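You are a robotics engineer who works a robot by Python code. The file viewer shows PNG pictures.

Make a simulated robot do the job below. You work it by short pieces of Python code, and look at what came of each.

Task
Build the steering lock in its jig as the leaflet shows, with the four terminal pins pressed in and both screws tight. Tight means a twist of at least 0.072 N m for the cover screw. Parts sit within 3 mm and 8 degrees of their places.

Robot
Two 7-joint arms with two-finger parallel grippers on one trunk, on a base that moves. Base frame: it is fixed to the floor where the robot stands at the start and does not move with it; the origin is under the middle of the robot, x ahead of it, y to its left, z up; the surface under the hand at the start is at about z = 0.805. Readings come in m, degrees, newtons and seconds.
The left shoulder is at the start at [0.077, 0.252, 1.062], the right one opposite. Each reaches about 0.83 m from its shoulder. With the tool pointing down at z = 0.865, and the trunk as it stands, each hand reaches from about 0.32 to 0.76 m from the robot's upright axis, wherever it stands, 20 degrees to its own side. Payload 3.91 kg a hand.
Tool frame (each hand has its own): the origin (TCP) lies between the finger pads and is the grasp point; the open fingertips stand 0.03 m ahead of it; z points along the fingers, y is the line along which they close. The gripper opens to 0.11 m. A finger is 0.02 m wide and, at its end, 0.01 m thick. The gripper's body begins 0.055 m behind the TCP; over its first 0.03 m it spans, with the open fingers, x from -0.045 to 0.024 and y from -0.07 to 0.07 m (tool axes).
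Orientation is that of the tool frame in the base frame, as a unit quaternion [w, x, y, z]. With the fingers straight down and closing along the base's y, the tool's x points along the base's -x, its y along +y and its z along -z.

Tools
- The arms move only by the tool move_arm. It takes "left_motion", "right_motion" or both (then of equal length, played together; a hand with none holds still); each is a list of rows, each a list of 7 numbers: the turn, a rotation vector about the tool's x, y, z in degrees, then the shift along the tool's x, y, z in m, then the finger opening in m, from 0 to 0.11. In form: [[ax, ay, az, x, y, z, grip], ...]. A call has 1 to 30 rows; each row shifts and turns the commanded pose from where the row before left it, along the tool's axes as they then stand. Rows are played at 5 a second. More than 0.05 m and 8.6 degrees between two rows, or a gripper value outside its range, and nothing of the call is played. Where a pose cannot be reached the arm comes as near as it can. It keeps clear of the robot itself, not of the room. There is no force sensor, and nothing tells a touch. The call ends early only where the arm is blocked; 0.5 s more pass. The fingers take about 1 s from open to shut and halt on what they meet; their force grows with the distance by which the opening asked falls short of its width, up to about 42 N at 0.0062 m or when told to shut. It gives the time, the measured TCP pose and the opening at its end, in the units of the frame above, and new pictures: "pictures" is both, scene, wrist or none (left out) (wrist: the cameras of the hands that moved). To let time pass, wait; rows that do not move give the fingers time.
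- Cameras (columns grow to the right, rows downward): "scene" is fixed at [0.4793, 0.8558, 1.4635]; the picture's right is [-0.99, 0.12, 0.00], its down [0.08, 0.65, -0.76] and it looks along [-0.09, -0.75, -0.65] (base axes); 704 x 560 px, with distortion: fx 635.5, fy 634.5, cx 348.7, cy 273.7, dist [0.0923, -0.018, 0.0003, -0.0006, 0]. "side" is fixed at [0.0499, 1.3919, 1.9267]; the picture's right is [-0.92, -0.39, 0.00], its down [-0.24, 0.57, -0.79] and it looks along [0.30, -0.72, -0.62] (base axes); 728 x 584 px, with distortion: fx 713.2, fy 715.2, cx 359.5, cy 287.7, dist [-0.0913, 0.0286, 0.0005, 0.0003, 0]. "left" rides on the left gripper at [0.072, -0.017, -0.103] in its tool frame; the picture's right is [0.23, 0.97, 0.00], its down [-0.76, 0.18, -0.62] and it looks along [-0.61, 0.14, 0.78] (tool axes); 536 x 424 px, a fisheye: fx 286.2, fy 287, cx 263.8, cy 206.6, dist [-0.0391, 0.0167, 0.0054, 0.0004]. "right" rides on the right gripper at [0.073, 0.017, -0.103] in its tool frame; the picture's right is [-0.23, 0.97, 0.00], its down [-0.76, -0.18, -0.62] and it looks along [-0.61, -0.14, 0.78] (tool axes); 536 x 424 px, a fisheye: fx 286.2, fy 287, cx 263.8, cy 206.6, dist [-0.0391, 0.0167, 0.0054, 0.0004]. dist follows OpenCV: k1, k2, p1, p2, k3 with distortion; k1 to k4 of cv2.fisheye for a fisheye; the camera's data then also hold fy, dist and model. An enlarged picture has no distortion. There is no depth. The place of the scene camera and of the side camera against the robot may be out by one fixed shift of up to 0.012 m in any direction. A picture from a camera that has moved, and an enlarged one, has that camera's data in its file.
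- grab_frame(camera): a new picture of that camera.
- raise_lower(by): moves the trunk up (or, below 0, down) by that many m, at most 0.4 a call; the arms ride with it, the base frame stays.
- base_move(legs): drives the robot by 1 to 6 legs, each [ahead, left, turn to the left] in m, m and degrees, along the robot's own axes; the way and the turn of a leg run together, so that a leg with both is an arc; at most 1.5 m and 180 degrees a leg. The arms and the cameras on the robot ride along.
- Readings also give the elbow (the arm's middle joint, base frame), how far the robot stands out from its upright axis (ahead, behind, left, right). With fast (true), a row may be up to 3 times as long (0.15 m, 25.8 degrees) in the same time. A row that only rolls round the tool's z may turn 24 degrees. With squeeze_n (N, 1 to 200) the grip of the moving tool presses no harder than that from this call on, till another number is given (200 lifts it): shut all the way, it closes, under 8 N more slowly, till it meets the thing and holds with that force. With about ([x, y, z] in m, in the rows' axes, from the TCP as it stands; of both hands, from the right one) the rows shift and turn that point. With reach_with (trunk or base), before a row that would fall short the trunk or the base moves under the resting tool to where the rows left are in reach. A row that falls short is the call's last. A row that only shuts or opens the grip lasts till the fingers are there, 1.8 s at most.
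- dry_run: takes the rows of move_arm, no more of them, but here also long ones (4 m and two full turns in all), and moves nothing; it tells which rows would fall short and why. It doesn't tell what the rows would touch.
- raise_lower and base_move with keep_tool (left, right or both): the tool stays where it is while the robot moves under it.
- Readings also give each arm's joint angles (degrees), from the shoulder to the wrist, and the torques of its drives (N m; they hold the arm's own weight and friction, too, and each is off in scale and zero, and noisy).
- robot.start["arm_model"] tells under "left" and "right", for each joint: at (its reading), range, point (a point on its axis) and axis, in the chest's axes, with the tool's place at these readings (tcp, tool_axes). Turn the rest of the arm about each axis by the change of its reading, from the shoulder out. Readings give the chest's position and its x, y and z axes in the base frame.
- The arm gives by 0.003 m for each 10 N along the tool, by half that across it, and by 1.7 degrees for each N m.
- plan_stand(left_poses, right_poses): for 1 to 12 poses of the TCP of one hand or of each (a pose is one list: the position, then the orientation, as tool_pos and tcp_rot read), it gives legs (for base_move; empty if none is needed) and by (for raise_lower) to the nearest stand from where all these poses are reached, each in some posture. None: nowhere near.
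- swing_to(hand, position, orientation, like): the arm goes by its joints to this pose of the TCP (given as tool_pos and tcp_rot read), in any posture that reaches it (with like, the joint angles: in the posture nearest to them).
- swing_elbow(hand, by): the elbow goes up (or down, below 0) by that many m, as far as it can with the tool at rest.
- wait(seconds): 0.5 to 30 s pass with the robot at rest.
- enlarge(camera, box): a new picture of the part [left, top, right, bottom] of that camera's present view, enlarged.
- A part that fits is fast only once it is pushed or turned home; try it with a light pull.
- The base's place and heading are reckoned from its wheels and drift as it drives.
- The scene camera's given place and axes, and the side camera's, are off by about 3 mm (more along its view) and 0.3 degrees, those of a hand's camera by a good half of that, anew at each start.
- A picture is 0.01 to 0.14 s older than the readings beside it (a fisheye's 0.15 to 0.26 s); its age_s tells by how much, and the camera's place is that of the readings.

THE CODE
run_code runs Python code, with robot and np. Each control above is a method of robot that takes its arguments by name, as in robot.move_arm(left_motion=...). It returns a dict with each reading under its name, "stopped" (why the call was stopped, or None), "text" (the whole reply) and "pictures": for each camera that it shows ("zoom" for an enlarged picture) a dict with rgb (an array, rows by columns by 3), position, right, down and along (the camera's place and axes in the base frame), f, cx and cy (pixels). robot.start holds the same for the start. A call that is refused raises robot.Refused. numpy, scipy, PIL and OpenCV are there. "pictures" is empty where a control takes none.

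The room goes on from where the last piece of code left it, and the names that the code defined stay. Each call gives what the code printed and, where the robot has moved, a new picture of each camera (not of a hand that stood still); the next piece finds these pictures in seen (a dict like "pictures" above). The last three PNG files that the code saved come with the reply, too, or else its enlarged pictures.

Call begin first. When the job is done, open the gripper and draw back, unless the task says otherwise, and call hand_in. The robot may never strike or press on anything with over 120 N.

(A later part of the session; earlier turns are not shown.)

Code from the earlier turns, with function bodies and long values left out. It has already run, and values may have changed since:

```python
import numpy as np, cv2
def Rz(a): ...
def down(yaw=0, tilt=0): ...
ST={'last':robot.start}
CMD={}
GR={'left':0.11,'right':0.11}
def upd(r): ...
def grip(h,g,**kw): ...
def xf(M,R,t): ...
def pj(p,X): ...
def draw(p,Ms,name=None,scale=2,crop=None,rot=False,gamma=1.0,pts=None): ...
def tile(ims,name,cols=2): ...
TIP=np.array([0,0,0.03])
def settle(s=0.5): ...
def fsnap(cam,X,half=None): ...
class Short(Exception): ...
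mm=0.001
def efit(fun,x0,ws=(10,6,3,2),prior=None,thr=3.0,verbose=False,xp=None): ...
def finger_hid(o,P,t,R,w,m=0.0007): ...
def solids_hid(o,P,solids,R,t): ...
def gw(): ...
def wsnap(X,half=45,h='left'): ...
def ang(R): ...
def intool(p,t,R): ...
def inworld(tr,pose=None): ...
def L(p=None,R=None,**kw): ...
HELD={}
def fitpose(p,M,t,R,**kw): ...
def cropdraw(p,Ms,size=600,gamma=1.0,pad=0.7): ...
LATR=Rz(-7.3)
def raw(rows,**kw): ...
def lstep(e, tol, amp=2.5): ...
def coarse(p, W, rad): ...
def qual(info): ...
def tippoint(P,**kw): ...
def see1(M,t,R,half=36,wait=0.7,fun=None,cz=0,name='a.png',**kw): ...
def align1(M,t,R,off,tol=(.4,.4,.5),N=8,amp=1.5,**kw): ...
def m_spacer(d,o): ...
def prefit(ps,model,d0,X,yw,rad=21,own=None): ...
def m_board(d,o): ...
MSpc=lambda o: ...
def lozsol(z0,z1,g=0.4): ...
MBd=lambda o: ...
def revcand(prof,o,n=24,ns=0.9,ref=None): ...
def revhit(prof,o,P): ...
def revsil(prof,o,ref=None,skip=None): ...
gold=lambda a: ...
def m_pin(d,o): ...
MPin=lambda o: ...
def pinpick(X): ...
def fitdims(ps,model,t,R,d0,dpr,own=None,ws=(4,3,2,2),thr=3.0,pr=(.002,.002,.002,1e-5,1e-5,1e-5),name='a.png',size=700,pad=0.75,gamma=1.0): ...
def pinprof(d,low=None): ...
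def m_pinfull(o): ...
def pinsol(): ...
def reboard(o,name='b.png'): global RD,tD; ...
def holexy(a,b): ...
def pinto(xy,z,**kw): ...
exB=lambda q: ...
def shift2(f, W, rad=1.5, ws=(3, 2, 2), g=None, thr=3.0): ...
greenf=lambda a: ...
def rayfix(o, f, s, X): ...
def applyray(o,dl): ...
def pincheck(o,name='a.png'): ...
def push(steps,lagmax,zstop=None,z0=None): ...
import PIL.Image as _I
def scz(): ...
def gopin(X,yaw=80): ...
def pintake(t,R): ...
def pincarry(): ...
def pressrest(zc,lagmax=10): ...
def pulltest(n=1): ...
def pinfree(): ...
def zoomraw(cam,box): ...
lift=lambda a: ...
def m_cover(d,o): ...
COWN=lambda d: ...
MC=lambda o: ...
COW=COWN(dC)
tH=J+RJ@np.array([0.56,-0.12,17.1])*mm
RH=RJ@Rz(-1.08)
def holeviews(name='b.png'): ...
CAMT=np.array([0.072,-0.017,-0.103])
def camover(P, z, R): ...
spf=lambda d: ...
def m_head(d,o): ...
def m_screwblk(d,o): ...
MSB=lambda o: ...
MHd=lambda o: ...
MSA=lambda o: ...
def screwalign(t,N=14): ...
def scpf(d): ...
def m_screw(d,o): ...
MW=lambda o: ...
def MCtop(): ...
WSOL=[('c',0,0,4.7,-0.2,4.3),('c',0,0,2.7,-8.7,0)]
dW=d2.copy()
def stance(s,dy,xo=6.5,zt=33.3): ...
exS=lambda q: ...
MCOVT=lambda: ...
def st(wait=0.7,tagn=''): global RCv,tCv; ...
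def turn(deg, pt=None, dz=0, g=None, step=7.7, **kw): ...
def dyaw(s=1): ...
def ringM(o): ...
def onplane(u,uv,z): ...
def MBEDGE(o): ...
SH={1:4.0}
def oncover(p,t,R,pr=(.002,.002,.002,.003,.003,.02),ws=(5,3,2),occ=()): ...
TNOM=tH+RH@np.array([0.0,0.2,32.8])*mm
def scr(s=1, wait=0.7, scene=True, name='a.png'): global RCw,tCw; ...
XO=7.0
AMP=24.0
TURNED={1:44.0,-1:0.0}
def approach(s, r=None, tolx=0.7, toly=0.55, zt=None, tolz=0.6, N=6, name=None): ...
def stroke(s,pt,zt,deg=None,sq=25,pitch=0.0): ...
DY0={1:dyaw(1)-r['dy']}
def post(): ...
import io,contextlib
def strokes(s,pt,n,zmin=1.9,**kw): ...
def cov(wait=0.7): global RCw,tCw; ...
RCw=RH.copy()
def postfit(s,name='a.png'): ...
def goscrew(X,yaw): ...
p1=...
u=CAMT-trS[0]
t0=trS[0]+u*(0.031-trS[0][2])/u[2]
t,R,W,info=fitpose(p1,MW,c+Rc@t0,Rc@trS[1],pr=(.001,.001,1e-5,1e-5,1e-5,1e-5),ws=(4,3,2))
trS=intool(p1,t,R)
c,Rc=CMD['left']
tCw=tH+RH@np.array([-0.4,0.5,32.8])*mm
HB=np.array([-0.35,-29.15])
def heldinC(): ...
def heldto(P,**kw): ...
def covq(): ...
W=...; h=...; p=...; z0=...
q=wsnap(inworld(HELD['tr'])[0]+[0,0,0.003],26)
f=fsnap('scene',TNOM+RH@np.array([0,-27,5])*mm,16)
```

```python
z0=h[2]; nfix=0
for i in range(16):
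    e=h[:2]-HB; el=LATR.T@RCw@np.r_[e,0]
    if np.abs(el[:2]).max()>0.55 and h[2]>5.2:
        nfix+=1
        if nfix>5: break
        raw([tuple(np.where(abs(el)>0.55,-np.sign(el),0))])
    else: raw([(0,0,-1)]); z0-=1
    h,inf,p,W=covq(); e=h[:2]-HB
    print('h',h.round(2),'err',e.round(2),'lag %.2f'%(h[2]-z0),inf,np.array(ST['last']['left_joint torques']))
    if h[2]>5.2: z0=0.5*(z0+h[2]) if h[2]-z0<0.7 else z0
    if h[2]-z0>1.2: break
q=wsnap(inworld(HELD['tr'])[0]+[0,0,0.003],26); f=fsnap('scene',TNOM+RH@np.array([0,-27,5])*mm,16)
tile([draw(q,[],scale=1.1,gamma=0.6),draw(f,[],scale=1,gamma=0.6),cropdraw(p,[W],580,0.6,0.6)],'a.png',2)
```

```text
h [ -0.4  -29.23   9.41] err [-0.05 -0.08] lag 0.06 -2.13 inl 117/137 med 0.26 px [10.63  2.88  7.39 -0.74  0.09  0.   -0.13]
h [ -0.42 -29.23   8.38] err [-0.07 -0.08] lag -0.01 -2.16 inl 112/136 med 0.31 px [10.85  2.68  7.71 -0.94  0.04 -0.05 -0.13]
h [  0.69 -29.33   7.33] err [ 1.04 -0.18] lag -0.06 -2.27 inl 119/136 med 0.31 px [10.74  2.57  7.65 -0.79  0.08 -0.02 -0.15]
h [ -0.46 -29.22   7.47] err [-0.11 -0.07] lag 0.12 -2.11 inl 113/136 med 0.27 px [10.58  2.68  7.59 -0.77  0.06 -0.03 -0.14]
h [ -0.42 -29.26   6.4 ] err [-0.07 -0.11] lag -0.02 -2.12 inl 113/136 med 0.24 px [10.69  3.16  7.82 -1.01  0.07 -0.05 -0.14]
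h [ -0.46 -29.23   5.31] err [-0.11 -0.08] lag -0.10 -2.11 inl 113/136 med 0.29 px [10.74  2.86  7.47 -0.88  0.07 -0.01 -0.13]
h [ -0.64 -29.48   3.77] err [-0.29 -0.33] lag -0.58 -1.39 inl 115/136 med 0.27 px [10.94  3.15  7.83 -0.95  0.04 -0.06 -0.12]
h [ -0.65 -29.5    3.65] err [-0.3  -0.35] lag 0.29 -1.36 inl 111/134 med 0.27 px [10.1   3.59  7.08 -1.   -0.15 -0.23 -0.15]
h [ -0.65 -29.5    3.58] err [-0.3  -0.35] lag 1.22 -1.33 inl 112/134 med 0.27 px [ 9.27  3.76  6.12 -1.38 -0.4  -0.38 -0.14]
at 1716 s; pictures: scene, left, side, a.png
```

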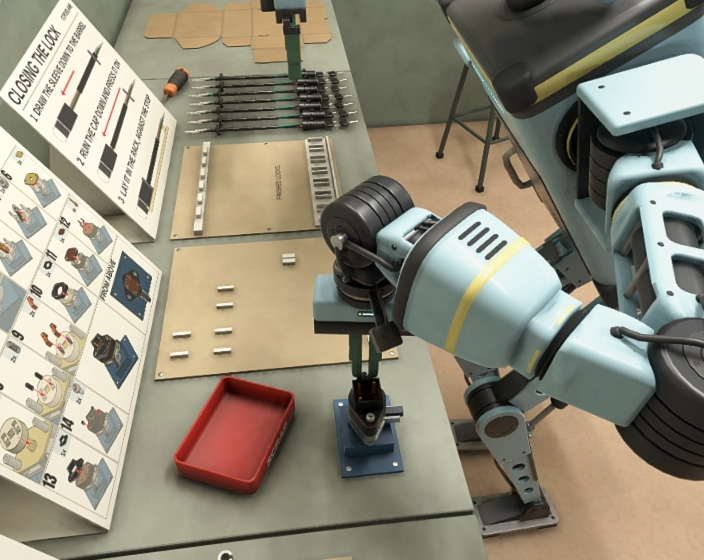

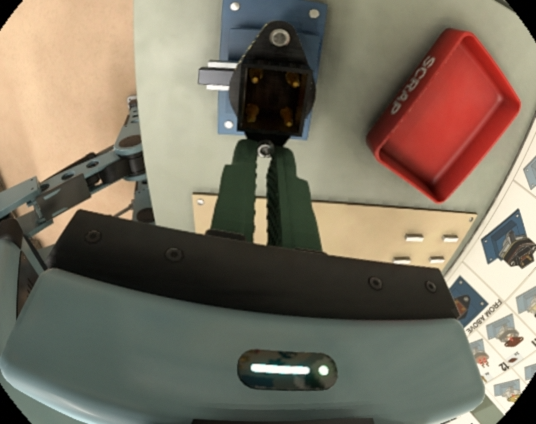

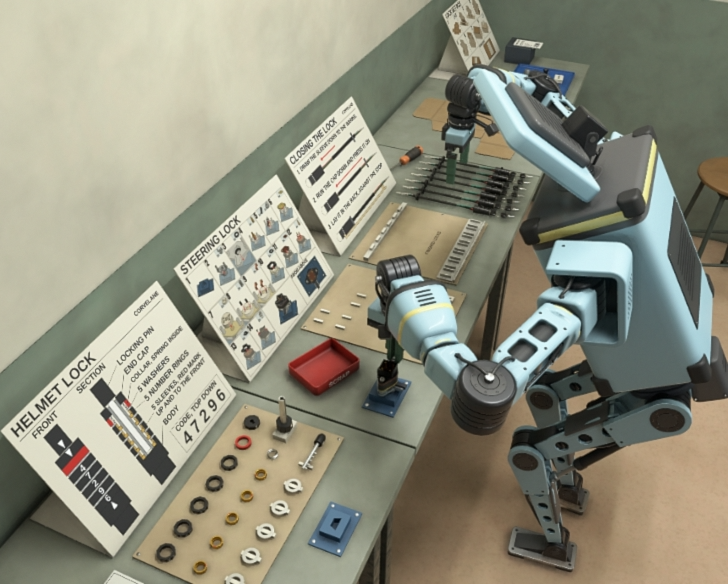

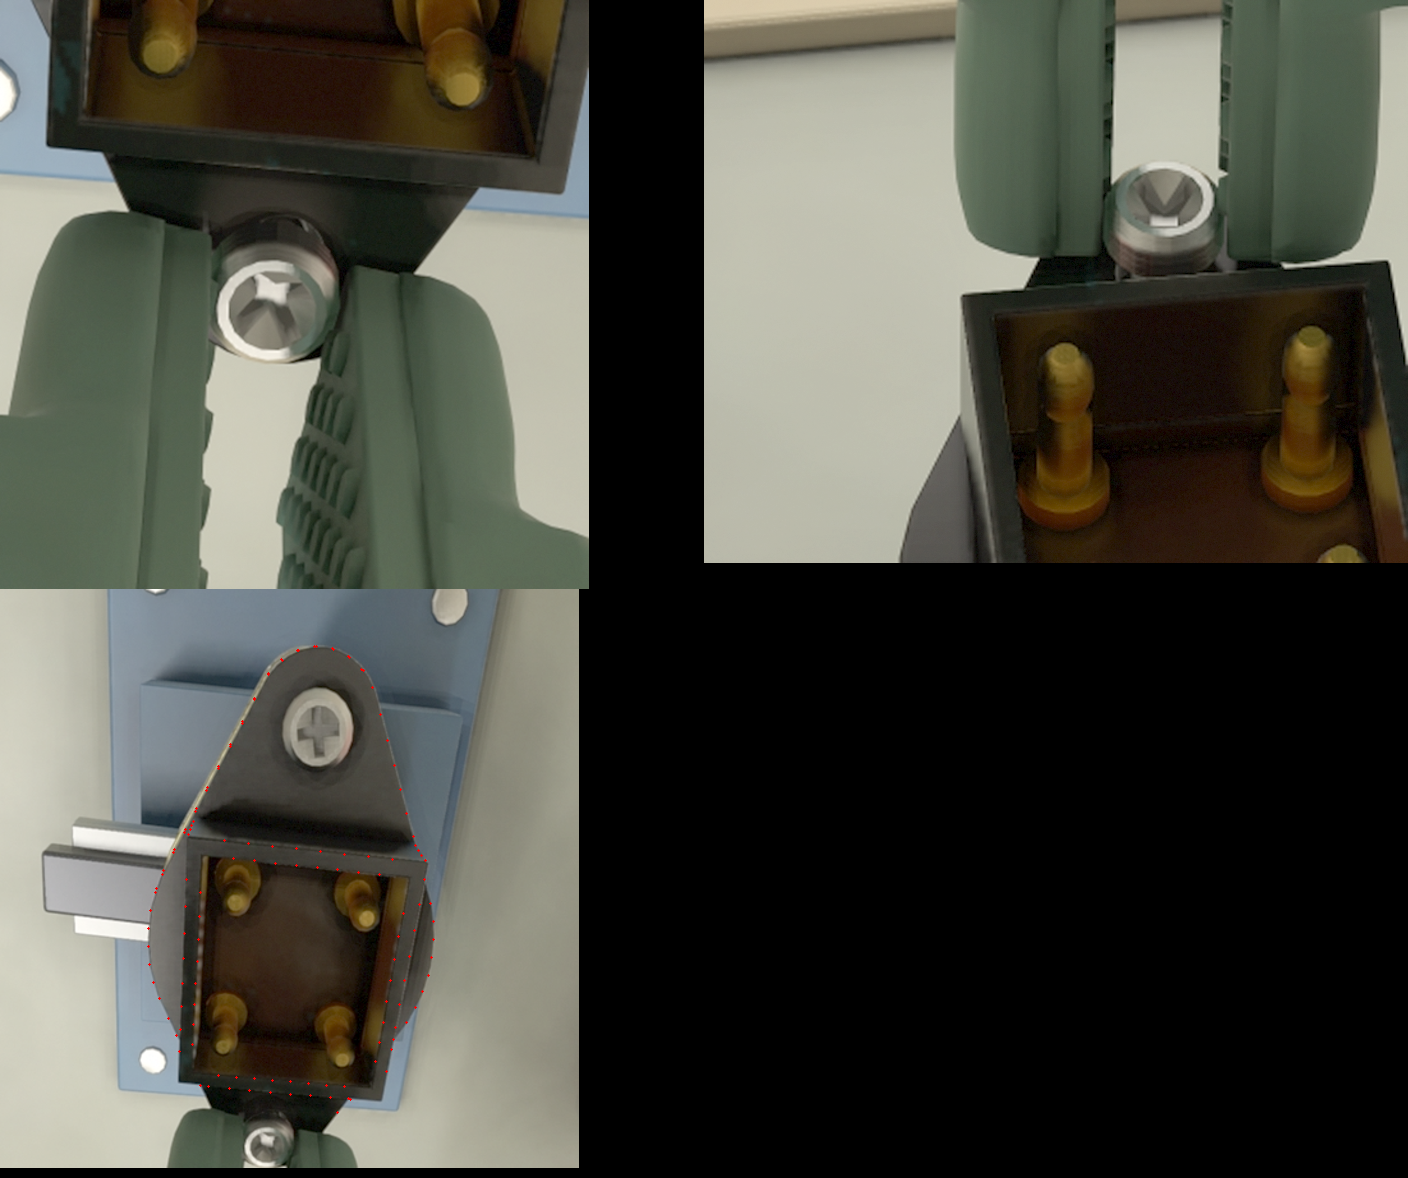

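```python
PT=HELD['tr'][0].copy(); dyc=(ang(RCw.T@CMD['left'][1]@down(-90).T)[0]+180)%360-180; DY0[-1]=dyaw(-1)-dyc; print(dyc,DY0)
turn(dyc+23,PT); TURNED[-1]=dyc+23; raw([(0,0,1)]); grip('left',0.012); HELD.clear(); SH[-1]=3.7
def sceneh(s,y,name=None):
    # height of the head over the flange from the scene picture alone, for a known place along the cover
    f=fsnap('scene',TNOM+RH@np.array([0,18*s,5])*mm,30); Rn=Rz(ang(RCw)[0]); c,Rc=CMD['left']; c=c+TNOM-tCw
    oo=Rn.T@(f['position']-TNOM)*1000; Mv=MC(oo); Wc=xf(Mv,Rn,TNOM); uv=pj(f,Wc[:,:3])
    hid=solids_hid(f['position'],Wc[:,:3],COW,Rn,TNOM)|finger_hid(f['position'],Wc[:,:3],c,Rc,gw())|(np.linalg.norm(abs(Mv[:,:2])-[0,0.029],axis=1)<0.004)|(uv[:,1]>550)|(uv[:,1]<10)|(Mv[:,1]*s<-0.002)
    sh,i2,W2=shift2(f,Wc[~hid],rad=1.5,g=lift); B=np.array([f['right'],f['down']]).T
    X=TNOM+B@sh+Rn@np.array([0,y,SH[s]])*mm; s2,i3,W3=shift2(f,xf(ringM(None),Rn,X),rad=1.5)
    h=SH[s]+s2[1]*1000/f['down'][2]*1.0
    print('scene height %.2f'%h,'across %.2f'%(s2[0]*1000),i2,i3)
    if name: cropdraw(f,[W3,W2],700,0.6,0.6).save(name)
    return h
turn(-16,PT); r=scr(-1,scene=False); sceneh(-1,-29.4,'b.png')
pt=r['intool']*mm
pt=strokes(-1,pt,4)
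turn(dyaw(-1)+7,pt); r=scr(-1,scene=False,name='c.png'); sceneh(-1,-29.4,'b.png'); post()
```

```text
-7.6699999999999875 {1: np.float64(-0.47999999999998977), -1: np.float64(0.14999999999997726)}
left t 1717.4 pos [0.403  0.3654 0.9057] yaw/tilt/roll [-114.5    -0.25    0.03] grip 0.0117 meas-cmd mm [-0.6 -0.4 -1.2] rot [ 0.22 -0.13 -0.17]
screw [ -0.64 -29.5    3.7 ] tip z 4.02 in tool [ 7.39 -0.01 30.29] dy -7.4 w 11.7 117/137 med 0.26 | 80/100 m j7 -0.15
scene height 3.71 across 0.85 inl 33/60 med 0.78 px inl 51/52 med 0.18 px
1 screw [ -0.15 -29.15   3.69] tip z 2.99 in tool [ 7.64 -0.37 29.35] dy 24.5 w     stroke done: w 8.1 -> 8.1 j7 -0.17 turned 63
4 screw [ -0.15 -29.11   3.58] tip z 2.76 in tool [ 6.66 -0.28 29.19] dy 24.3 w     stroke done: w 7.8 -> 7.8 j7 -0.16 turned 111
2 screw [ -0.68 -29.47   3.49] tip z 3.33 in tool [ 7.65  0.24 29.79] dy 23.4 w     stroke done: w 7.6 -> 7.6 j7 -0.17 turned 159
6 screw [ -0.58 -29.42   3.38] tip z 2.32 in tool [ 6.85  0.52 28.95] dy 24.2 w     stroke done: w 7.9 -> 7.9 j7 -0.18 turned 207
screw [ -0.35 -28.47   3.27] tip z 3.08 in tool [ 5.76 -0.34 29.82] dy -7.9 w 11.8 105/137 med 0.36 | 86/104 m j7 -0.15
scene height 2.34 across 0.69 inl 33/59 med 0.72 px inl 51/52 med 0.27 px
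   posture [108.6, 76.9, -69.6, 125.3, 91.4, -97.7, -50.9] {'chest position': [0.0596, 0.0002, 1.0765], 'chest axes': [[0.8478, 0.0, -0.5304], [0.0, 1.0, 0.0], [0.5304, 0.0, 0.8478]]}
at 1752 s; pictures: scene, left, side, a.png, c.png, b.png
```

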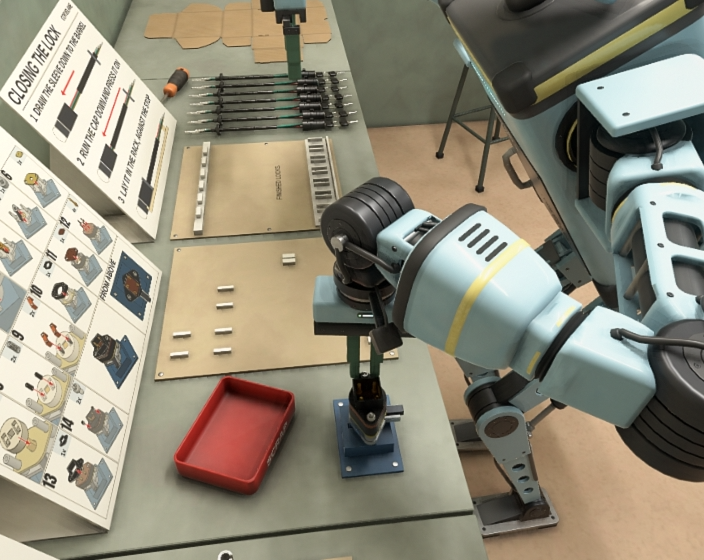

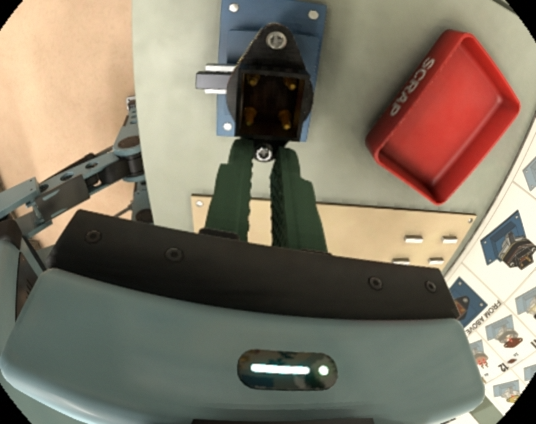

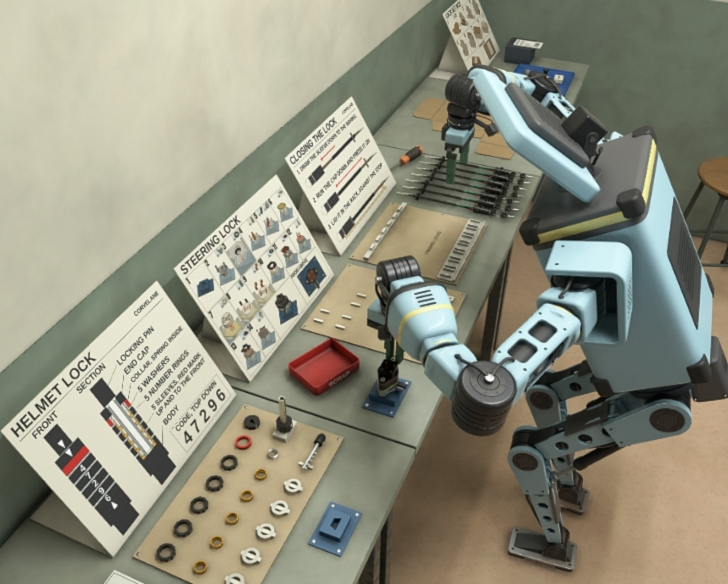

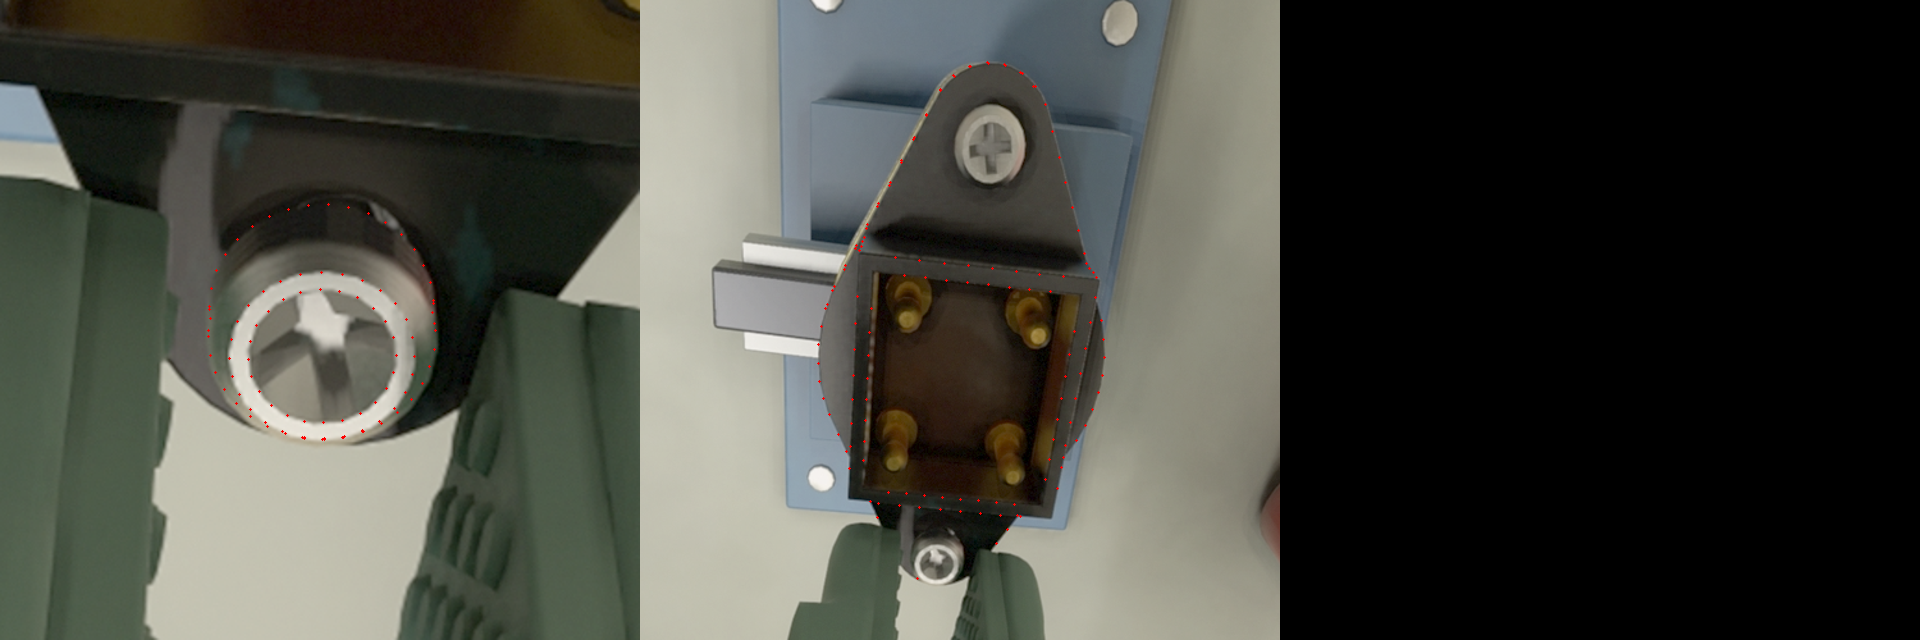

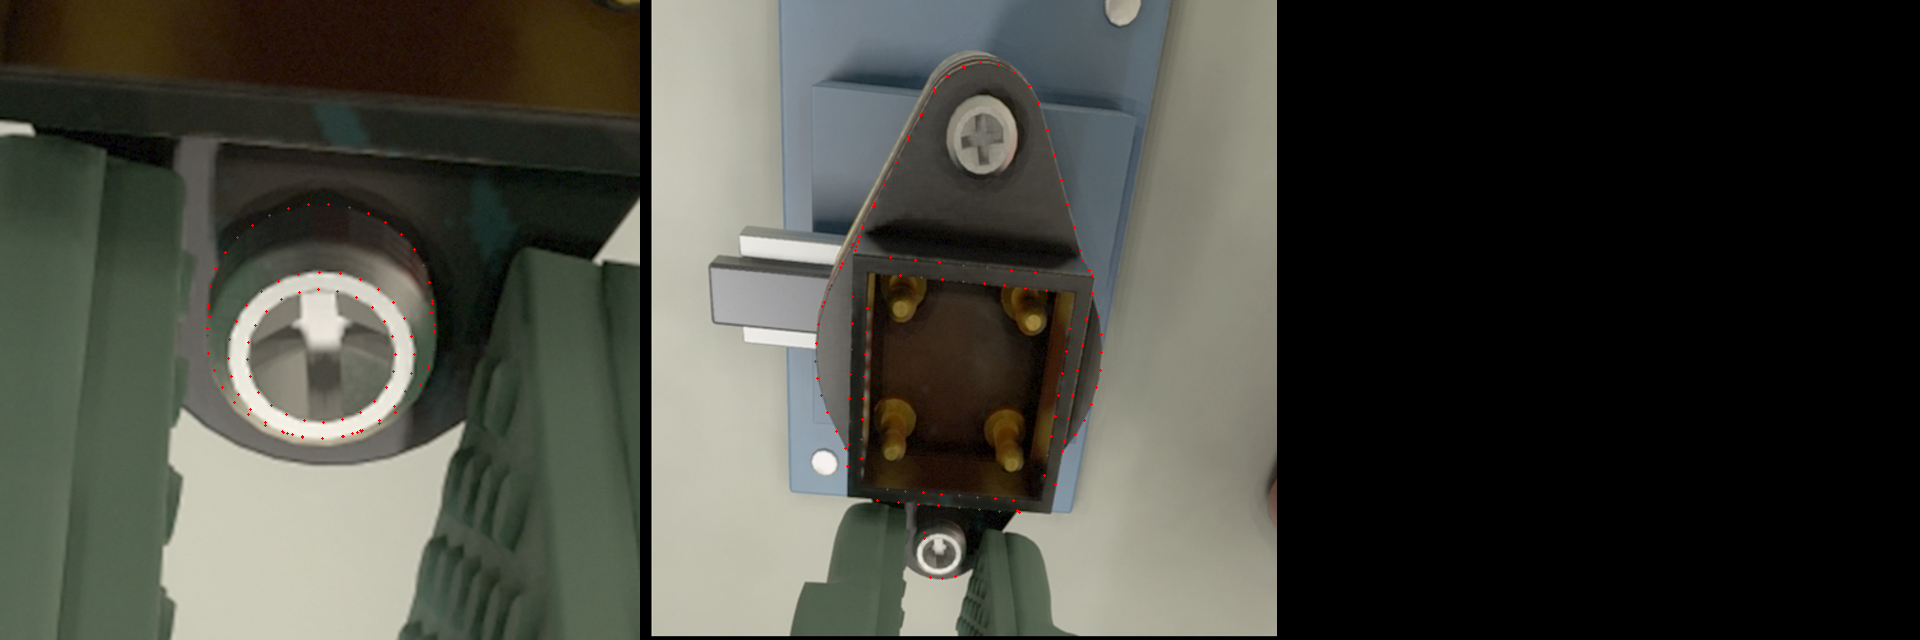

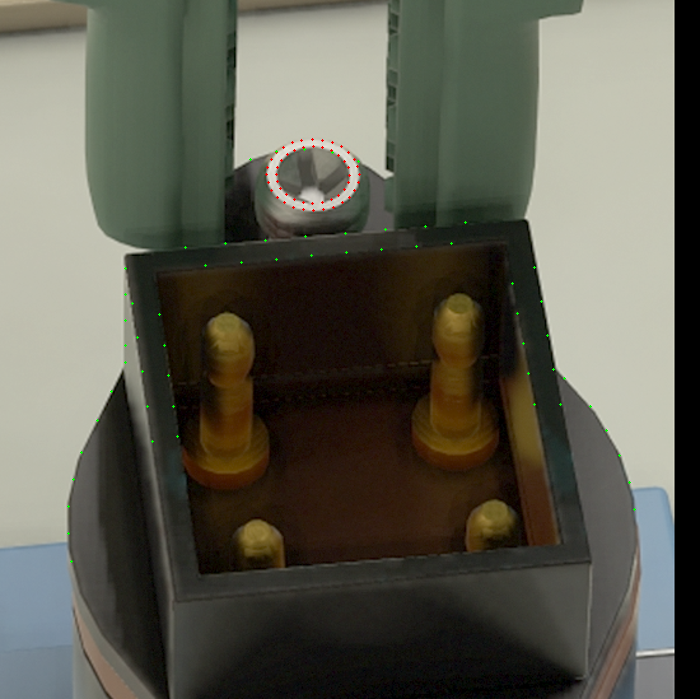

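```python
pt=r['intool']*mm
pt=strokes(-1,pt,13)
turn(dyaw(-1)+7,pt); r=scr(-1,scene=False,name='c.png'); sceneh(-1,r['screw'][1],'b.png'); post()
```

```text
2 screw [ -0.32 -28.34   3.27] tip z 2.70 in tool [ 7.14 -0.27 29.47] dy 23.6 w     stroke done: w 7.8 -> 7.8 j7 -0.10 turned 255
3 screw [ -0.59 -28.5    3.16] tip z 3.09 in tool [ 6.8   0.13 29.91] dy 22.5 w     stroke done: w 7.9 -> 7.9 j7 -0.13 turned 303
1 screw [ -0.47 -28.61   3.06] tip z 2.94 in tool [ 6.67  0.13 29.86] dy 23.3 w     stroke done: w 7.9 -> 7.9 j7 -0.08 turned 351
2 screw [ -0.54 -28.54   2.95] tip z 2.28 in tool [ 7.14 -0.01 29.35] dy 24.1 w     stroke done: w 7.9 -> 7.9 j7 -0.14 turned 399
6 screw [ -0.43 -28.47   2.84] tip z 2.23 in tool [ 6.21 -0.12 29.38] dy 24.2 w     stroke done: w 8.1 -> 7.6 j7 -0.17 turned 447
6 screw [ -0.4  -28.47   2.74] tip z 2.08 in tool [ 6.62  0.31 29.34] dy 23.6 w     stroke done: w 7.8 -> 7.8 j7 -0.16 turned 495
2 screw [ -0.21 -28.47   2.63] tip z 1.97 in tool [ 7.3   0.14 29.33] dy 23.8 w     stroke done: w 7.7 -> 7.7 j7 -0.18 turned 543
1 screw [ -0.27 -28.53   2.52] tip z 1.84 in tool [ 6.66  0.09 29.31] dy 23.9 w     stroke done: w 8.3 -> 8.2 j7 -0.18 turned 591
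1 screw [ -0.33 -28.52   2.42] tip z 1.76 in tool [ 7.27 -0.15 29.36] dy 23.8 w     stroke done: w 7.9 -> 7.9 j7 -0.20 turned 639
4 screw [ -0.33 -28.57   2.31] tip z 2.10 in tool [ 6.84 -0.33 29.76] dy 23.9 w     stroke done: w 8.0 -> 8.0 j7 -0.24 turned 687
1 screw [ -0.23 -28.35   2.2 ] tip z 2.32 in tool [ 7.1   0.14 30.1 ] dy 24.2 w     stroke done: w 7.9 -> 7.9 j7 -0.14 turned 735
2 screw [ -0.25 -28.38   2.1 ] tip z 1.42 in tool [ 7.51 -0.18 29.35] dy 24.1 w     stroke done: w 8.2 -> 8.2 j7 -0.11 turned 783
2 screw [ -0.21 -28.24   1.99] tip z 1.68 in tool [ 6.9  -0.29 29.71] dy 22.9 w     stroke done: w 7.6 -> 7.5 j7 -0.18 turned 831
screw [ -0.14 -28.45   1.88] tip z 1.08 in tool [ 6.61 -0.97 29.2 ] dy -8.0 w 11.9 100/135 med 0.40 | 70/96 me j7 -0.16
scene height 1.76 across 0.28 inl 33/59 med 0.74 px inl 51/52 med 0.21 px
   posture [110.2, 77.0, -71.4, 124.9, 91.9, -97.2, -51.0] {'chest position': [0.0584, -0.0007, 1.0765], 'chest axes': [[0.8476, 0.0, -0.5307], [0.0, 1.0, 0.0], [0.5307, 0.0, 0.8476]]}
at 1845 s; pictures: scene, side, c.png, b.png
```

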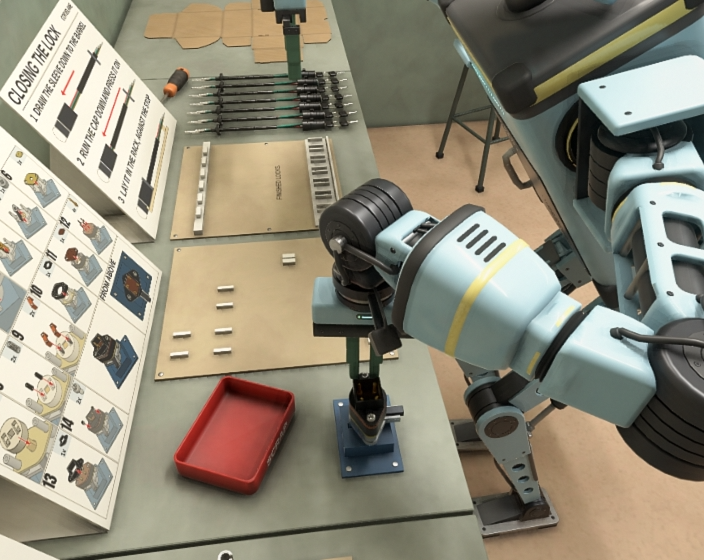

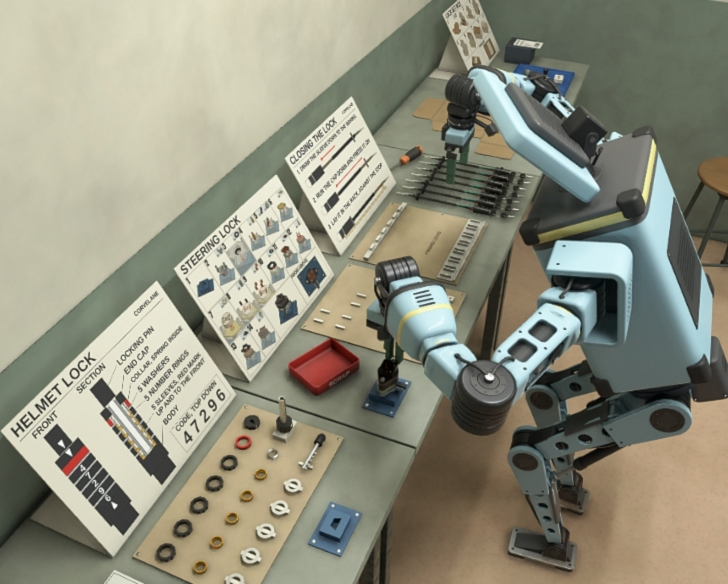

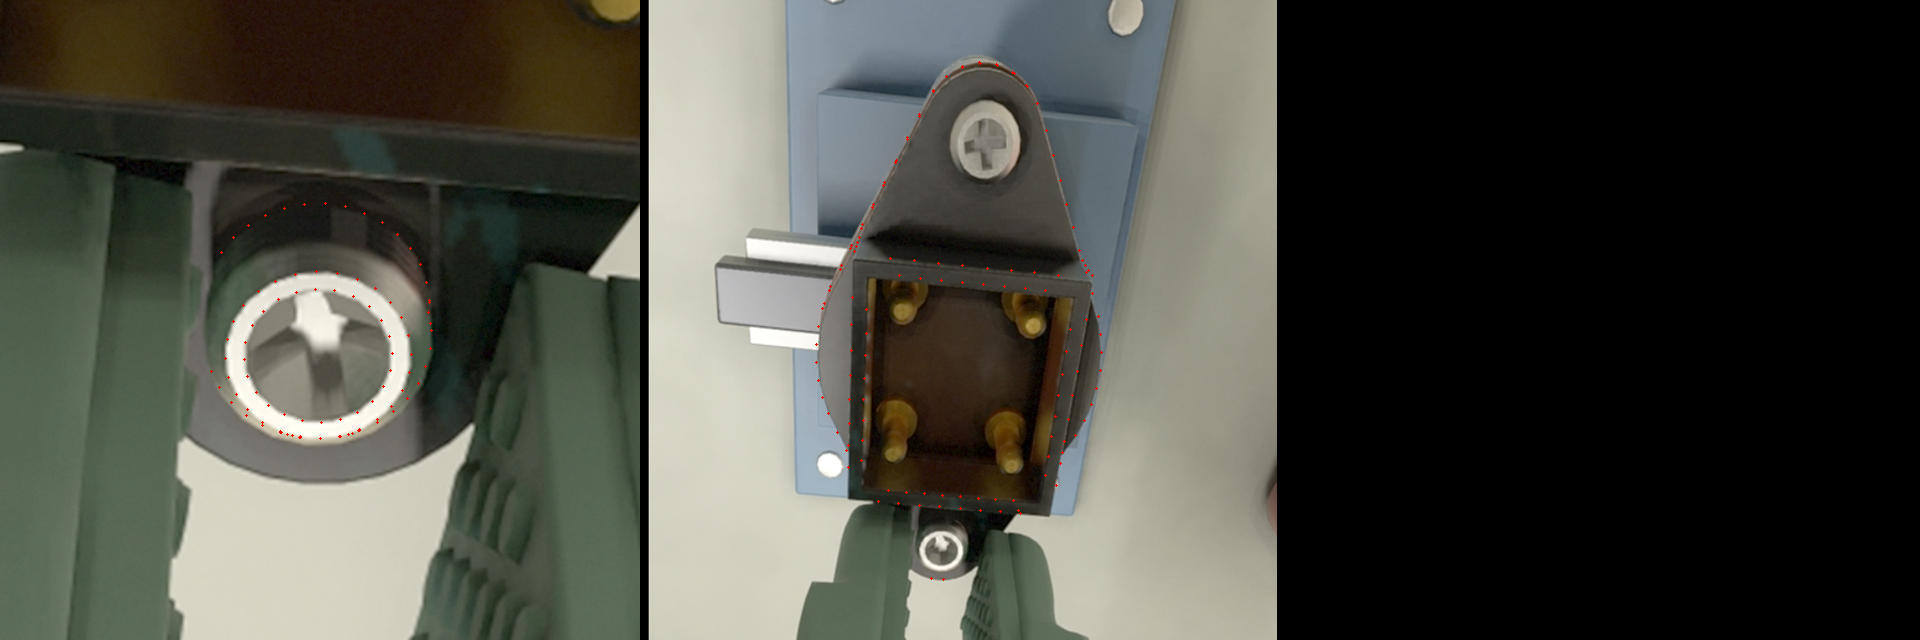

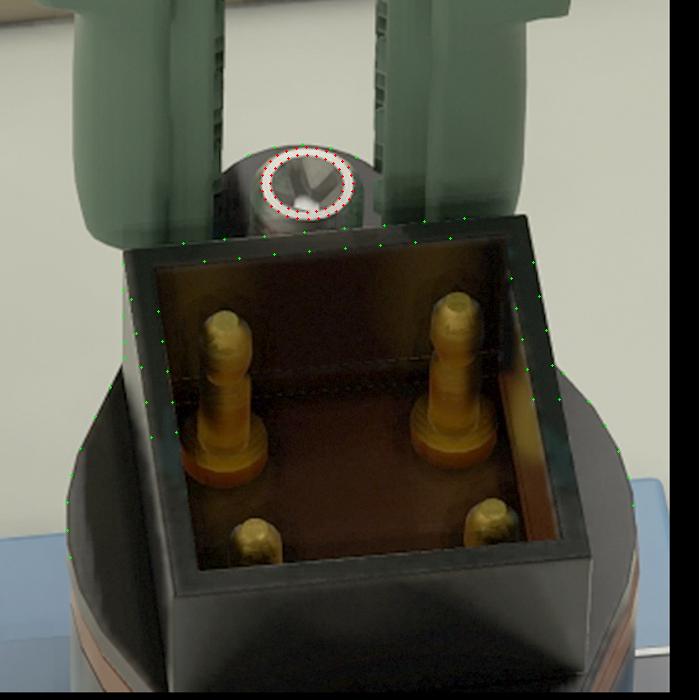

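```python
def ringat(q,X,R,sil=True):
    c,Rc=CMD['left']; M=np.vstack([ringM(None)]+([revsil(spf(dW),R.T@(q['position']-X)*1000)] if sil else [])); M=M[~finger_hid(q['position'],xf(M,R,X)[:,:3],c,Rc,gw(),0.0002)]
    d,_=coarse(q,xf(M,R,X),2.0*mm*q['f']/((X-q['position'])@q['along'])); X=onplane(q,pj(q,X[None])[0]+d,X[2])
    x,info=efit(lambda x:[(q,xf(M,R,X+[x[0],x[1],0]))],np.zeros(2),ws=(3,2,2),prior=[.001,.001]); X=X+[x[0],x[1],0]
    return X,xf(M,R,X),info
def rings(s,wait=0.5,name=None,quiet=False):
    # the hand against the two screw heads, which stand 58 mm apart
    global tRg,RRg
    if wait: settle(wait)
    c,Rc=CMD['left']; qs={}; Xs={}; Ws={}; inf=[]
    for k in(s,-s):
        X=tRg+RRg@np.array([0,29*k,SH[k]])*mm; qs[k]=wsnap(X+[0,0,0.003],24); Xs[k],Ws[k],i=ringat(qs[k],X,RRg,k==s); inf.append(i[4:10])
        if qual(i)<0.5: cropdraw(qs[k],[Ws[k]],600,0.6,1.3).save('fail.png'); raise Short('ring not found '+i)
    cam=qs[s]['position']; top={k:Xs[k]+[0,0,dW[3]*mm] for k in Xs}; at=lambda k,dz:cam+(top[k]-cam)*(top[k][2]+dz-cam[2])/(top[k][2]-cam[2])
    sep=lambda dz:np.linalg.norm((at(1,dz)-at(-1,dz))[:2]); dz=(0.058-sep(0))/((sep(0.001)-sep(0))/0.001)
    A,B=at(1,dz),at(-1,dz); tRg=np.r_[(A+B)[:2]/2,tRg[2]+dz]; RRg=Rz(np.degrees(np.arctan2(-(A-B)[0],(A-B)[1])))
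    X=at(s,dz)-[0,0,dW[3]*mm]
    out=dict(tip=RRg.T@(c+Rc@TIP-tRg)*1000,intool=Rc.T@(X-c)*1000,X=X,q=qs[s],dy=(ang(RRg.T@Rc@down(90*s).T)[0]+180)%360-180,R=RRg)
    if not quiet: print('tip z %.2f'%out['tip'][2],'in tool',out['intool'].round(2),'dy %.1f'%out['dy'],'w %.1f'%(gw()*1000),inf,np.array(ST['last']['left_joint torques']))
    if name: tile([cropdraw(qs[k],[Ws[k]],640,0.6,1.1) for k in(s,-s)],name)
    return out
tRg,RRg=tCw.copy(),Rz(ang(RCw)[0]); SH[-1]=1.85
r=rings(-1,0,'a.png'); r=rings(-1,0)
raw([(0,0,1)]); r=rings(-1)
for i in range(3):
    raw([(0,0,-1)]); r=rings(-1,0.7)
raw([(0,0,1)]*2); r=rings(-1,0.7)
```

```text
Traceback (most recent call last):
  File "code246", line 23, in <module>
    r=rings(-1,0,'a.png'); r=rings(-1,0)
  File "code246", line 13, in rings
    if qual(i)<0.5: cropdraw(qs[k],[Ws[k]],600,0.6,1.3).save('fail.png'); raise Short('ring not found '+i)
                                                                          ^^^^^^^^^^^^^^^^^^^^^^^^^^^^^^^^
Short: ring not found inl 21/52 med 1.00 px
at 1845 s; pictures: fail.png
```

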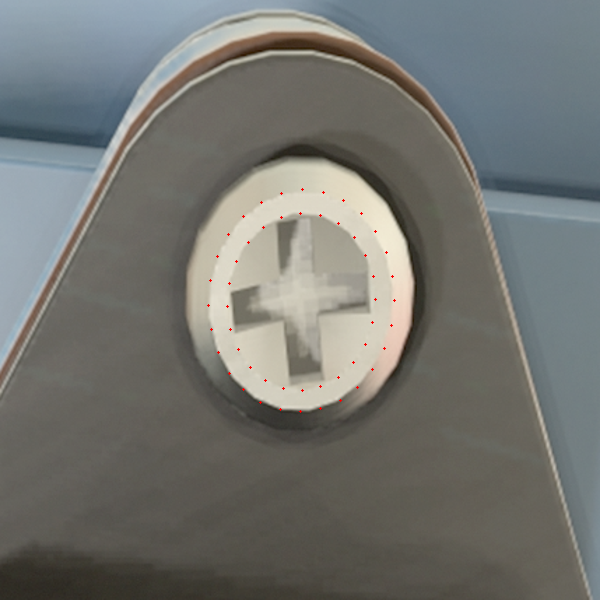

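```python
_ringat=ringat
def ringat(q,X,R,sil=True): return _ringat(q,X,R,True)
r=rings(-1,0,'a.png'); r=rings(-1,0)
raw([(0,0,1)]); r=rings(-1)
for i in range(3):
    raw([(0,0,-1)]); r=rings(-1,0.7)
raw([(0,0,1)]*2); r=rings(-1,0.7)
```

```text
tip z 1.98 in tool [ 6.15 -0.82 30.13] dy -7.5 w 11.9 ['73/95 ', '60/99 '] [10.51  2.15  7.7  -0.95  0.04 -0.04 -0.16]
tip z 1.93 in tool [ 6.15 -0.83 30.08] dy -7.6 w 11.9 ['83/95 ', '67/99 '] [10.51  2.15  7.7  -0.95  0.04 -0.04 -0.16]
tip z 2.95 in tool [ 7.21 -0.83 31.1 ] dy -7.6 w 11.9 ['78/91 ', '62/99 '] [10.74  2.64  7.62 -0.88  0.11 -0.02 -0.15]
tip z 1.93 in tool [ 7.19 -0.85 30.08] dy -7.6 w 11.9 ['76/93 ', '66/99 '] [10.63  2.83  7.6  -0.73  0.06 -0.03 -0.15]
tip z 0.42 in tool [ 7.2  -0.92 28.57] dy -7.6 w 11.9 ['78/93 ', '63/99 '] [10.69  2.4   7.55 -0.93  0.07 -0.04 -0.14]
tip z 0.51 in tool [ 7.18 -0.96 28.66] dy -7.5 w 11.9 ['74/96 ', '52/99 '] [ 9.81  2.23  6.91 -0.91  0.06 -0.01 -0.14]
tip z 1.49 in tool [ 6.83 -0.91 29.64] dy -7.6 w 11.9 ['73/91 ', '59/101'] [10.53  2.4   7.79 -0.94  0.05  0.   -0.14]
at 1851 s; pictures: scene, side, a.png
```

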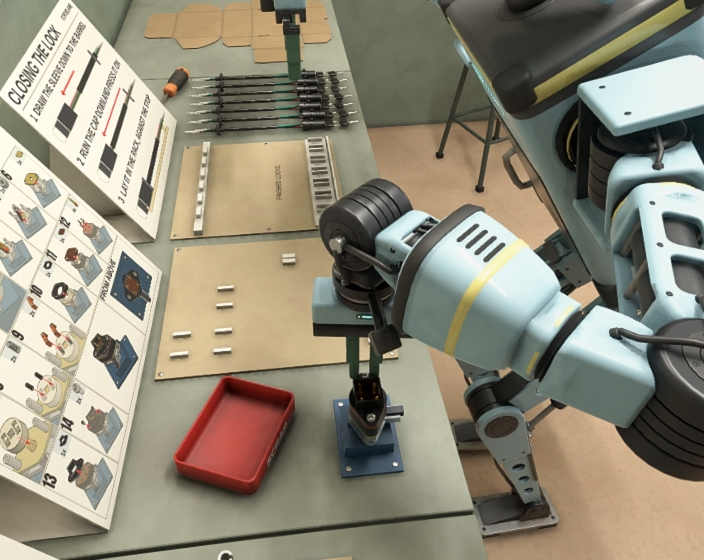

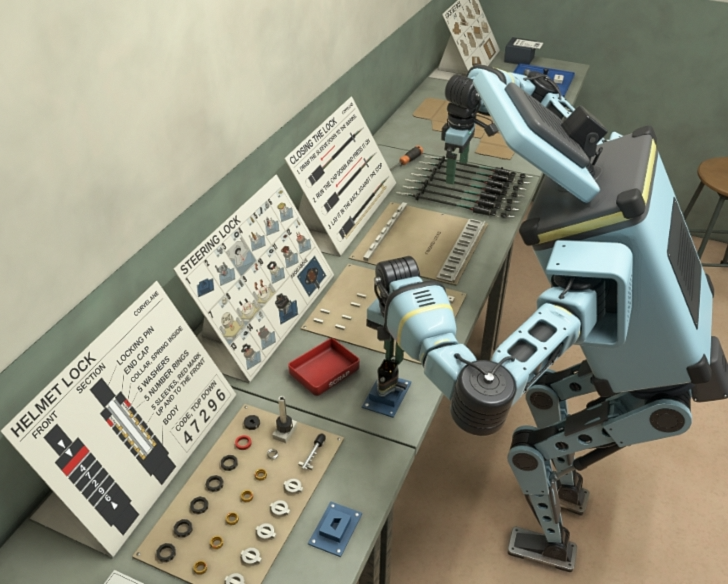

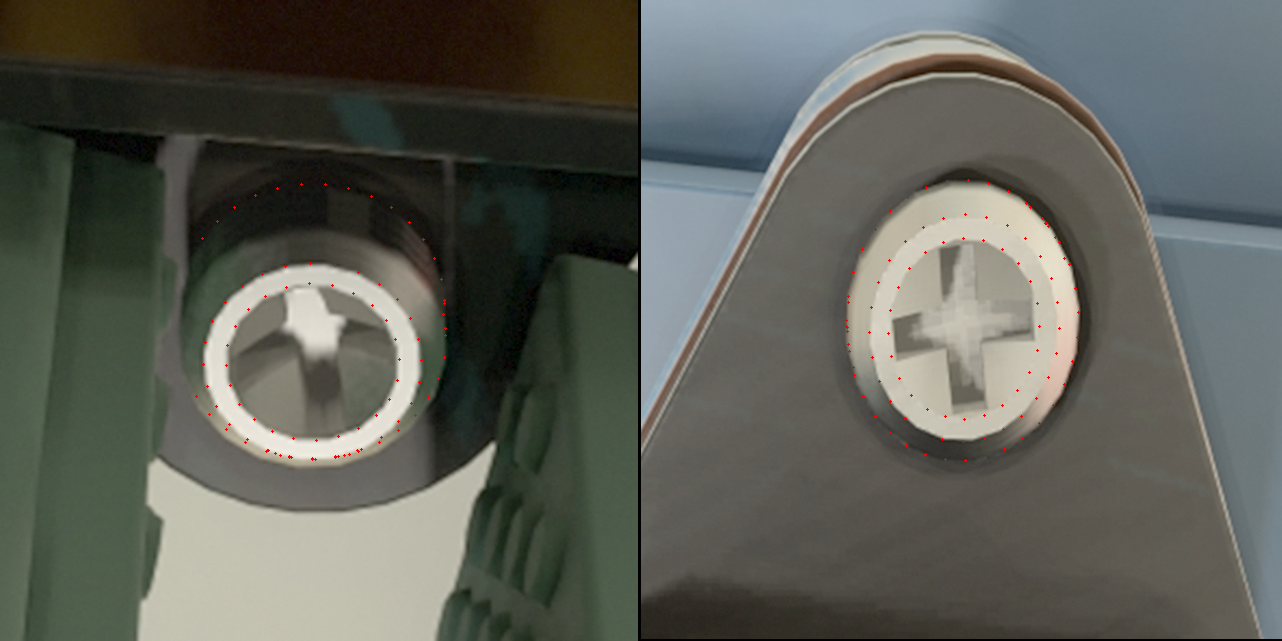

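```python
def approach(s,r=None,tolx=0.7,toly=0.55,zt=None,tolz=0.52,N=8,name=None):
    for k in range(N):
        if r is None or k: r=rings(s,0.5,name=name)
        c,Rc=CMD['left']; e=np.array([XO-r['intool'][0],-r['intool'][1],0]); ew=Rc@e; ew[2]=0 if zt is None else r['tip'][2]-zt
        if abs(e[0])<tolx and abs(e[1])<toly and abs(ew[2])<tolz: return r,True
        if k==N-1: return r,False
        el=LATR.T@ew; d=-np.where(abs(el)>[0.5,0.5,tolz],np.sign(el)*np.maximum(1,np.round(abs(el))),0)
        if not d.any(): d[np.argmax(abs(el[:2]))]=-0.6*np.sign(el[np.argmax(abs(el[:2]))])
        raw([tuple(d)])
LOG=[]
def closeto(sq): upd(robot.move_arm(left_motion=[[0,0,0,0,0,0,0]],squeeze_n=sq)); GR['left']=0
def opento(g=0.012): upd(robot.move_arm(left_motion=[[0,0,0,0,0,0,g]])); GR['left']=g
def headpic(pt):
    c,Rc=CMD['left']; q=wsnap(c+Rc@pt+[0,0,0.004],11); return _I.fromarray((255*(q['rgb']/255.)**0.6).astype(np.uint8)).resize((300,300))
def stroke(s,pt,zt,deg=None,sq=25,pitch=0.0,pics=False):
    deg=2*AMP if deg is None else deg
    turn(dyaw(s)-AMP-DY0[s],pt); r,ok=approach(s,zt=zt)
    if not ok and (abs(r['intool'][1])>0.9 or abs(r['intool'][0]-XO)>1.0 or abs(r['tip'][2]-zt)>0.9): raise Short('not centred')
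    pt=r['intool']*mm; closeto(sq); w=gw()
    if not 0.0062<w<0.0090: raise Short('odd opening %s'%w)
    if pics: settle(0.5); a=headpic(pt)
    turn(deg,pt); j7=ST['last']['left_joint torques'][6]; TURNED[s]+=deg; SH[s]=max(0,SH[s]-pitch*deg/360)
    if pics: settle(0.5); LOG.append((a,headpic(pt)))
    print('   stroke done: w %.1f -> %.1f j7 %.2f turned %.0f h %.2f'%(w*1000,gw()*1000,j7,TURNED[s],SH[s]))
    opento(); return pt
def strokes(s,pt,n,zmin=1.2,**kw):
    for i in range(n):
        buf=io.StringIO()
        try:
            with contextlib.redirect_stdout(buf): pt=stroke(s,pt,zt=max(zmin,SH[s]+0.1),pitch=0.8,**kw)
        except Exception:
            print(buf.getvalue()); raise
        ln=buf.getvalue().strip().split('\n'); print(len(ln)-1,ln[-2][:50],ln[-1])
    return pt
def showlog(n=6,name='c.png'):
    Lg=LOG[-n:]; tile([a for a,b in Lg]+[b for a,b in Lg],name,len(Lg))
pt=r['intool']*mm
pt=strokes(-1,pt,6); pt=strokes(-1,pt,5,pics=True); showlog(5)
turn(dyaw(-1)+7,pt); r=rings(-1,name='a.png'); r2=scr(-1,0,scene=False,name=None); sceneh(-1,r2['screw'][1],'b.png'); post()
```

```text
2 tip z 2.38 in tool [ 7.65  0.53 30.53] dy 23.7 w 1    stroke done: w 7.8 -> 7.8 j7 -0.15 turned 879 h 1.74
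2 tip z 1.52 in tool [ 6.99  0.16 29.78] dy 24.3 w 1    stroke done: w 7.9 -> 7.9 j7 -0.20 turned 927 h 1.64
2 tip z 2.16 in tool [ 7.46 -0.05 30.52] dy 24.8 w 1    stroke done: w 7.8 -> 7.8 j7 -0.09 turned 975 h 1.53
1 tip z 1.27 in tool [ 7.18  0.11 29.74] dy 24.6 w 1    stroke done: w 7.8 -> 7.8 j7 -0.08 turned 1023 h 1.42
1 tip z 1.70 in tool [ 6.99  0.52 30.28] dy 23.6 w 1    stroke done: w 7.9 -> 7.7 j7 -0.17 turned 1071 h 1.32
1 tip z 1.63 in tool [ 7.34 -0.33 30.31] dy 24.0 w 1    stroke done: w 7.7 -> 7.7 j7 -0.10 turned 1119 h 1.21
1 tip z 1.49 in tool [ 7.15 -0.15 30.28] dy 24.1 w 1    stroke done: w 7.9 -> 7.9 j7 -0.09 turned 1167 h 1.10
4 tip z 1.69 in tool [ 6.67 -0.38 30.58] dy 24.1 w 1    stroke done: w 7.8 -> 8.1 j7 -0.10 turned 1215 h 1.00
4 tip z 1.46 in tool [ 6.92  0.29 30.46] dy 24.0 w 1    stroke done: w 7.7 -> 7.7 j7 -0.16 turned 1263 h 0.89
3 tip z 1.21 in tool [ 6.48 -0.24 30.32] dy 24.1 w 1    stroke done: w 7.8 -> 7.8 j7 -0.16 turned 1311 h 0.78
2 tip z 1.54 in tool [ 7.12 -0.14 30.76] dy 24.9 w 1    stroke done: w 7.8 -> 7.8 j7 -0.18 turned 1359 h 0.68
tip z 1.37 in tool [ 8.42  0.55 30.69] dy -6.8 w 12.0 ['77/100', '70/99 '] [10.76  3.3   7.44 -0.93  0.04 -0.04 -0.17]
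screw [ -0.31 -28.71   0.67] tip z 1.17 in tool [ 8.55  0.49 30.48] dy -7.7 w 12.0 99/136 med 0.59 | 70/100 m j7 -0.17
scene height 0.63 across 0.45 inl 37/60 med 0.82 px inl 49/52 med 0.36 px
   posture [108.0, 76.8, -68.5, 125.5, 91.9, -98.1, -50.4] {'chest position': [0.0609, 0.0, 1.0733], 'chest axes': [[0.8464, 0.0, -0.5326], [0.0, 1.0, 0.0], [0.5326, 0.0, 0.8464]]}
at 1929 s; pictures: scene, side, c.png, a.png, b.png
```

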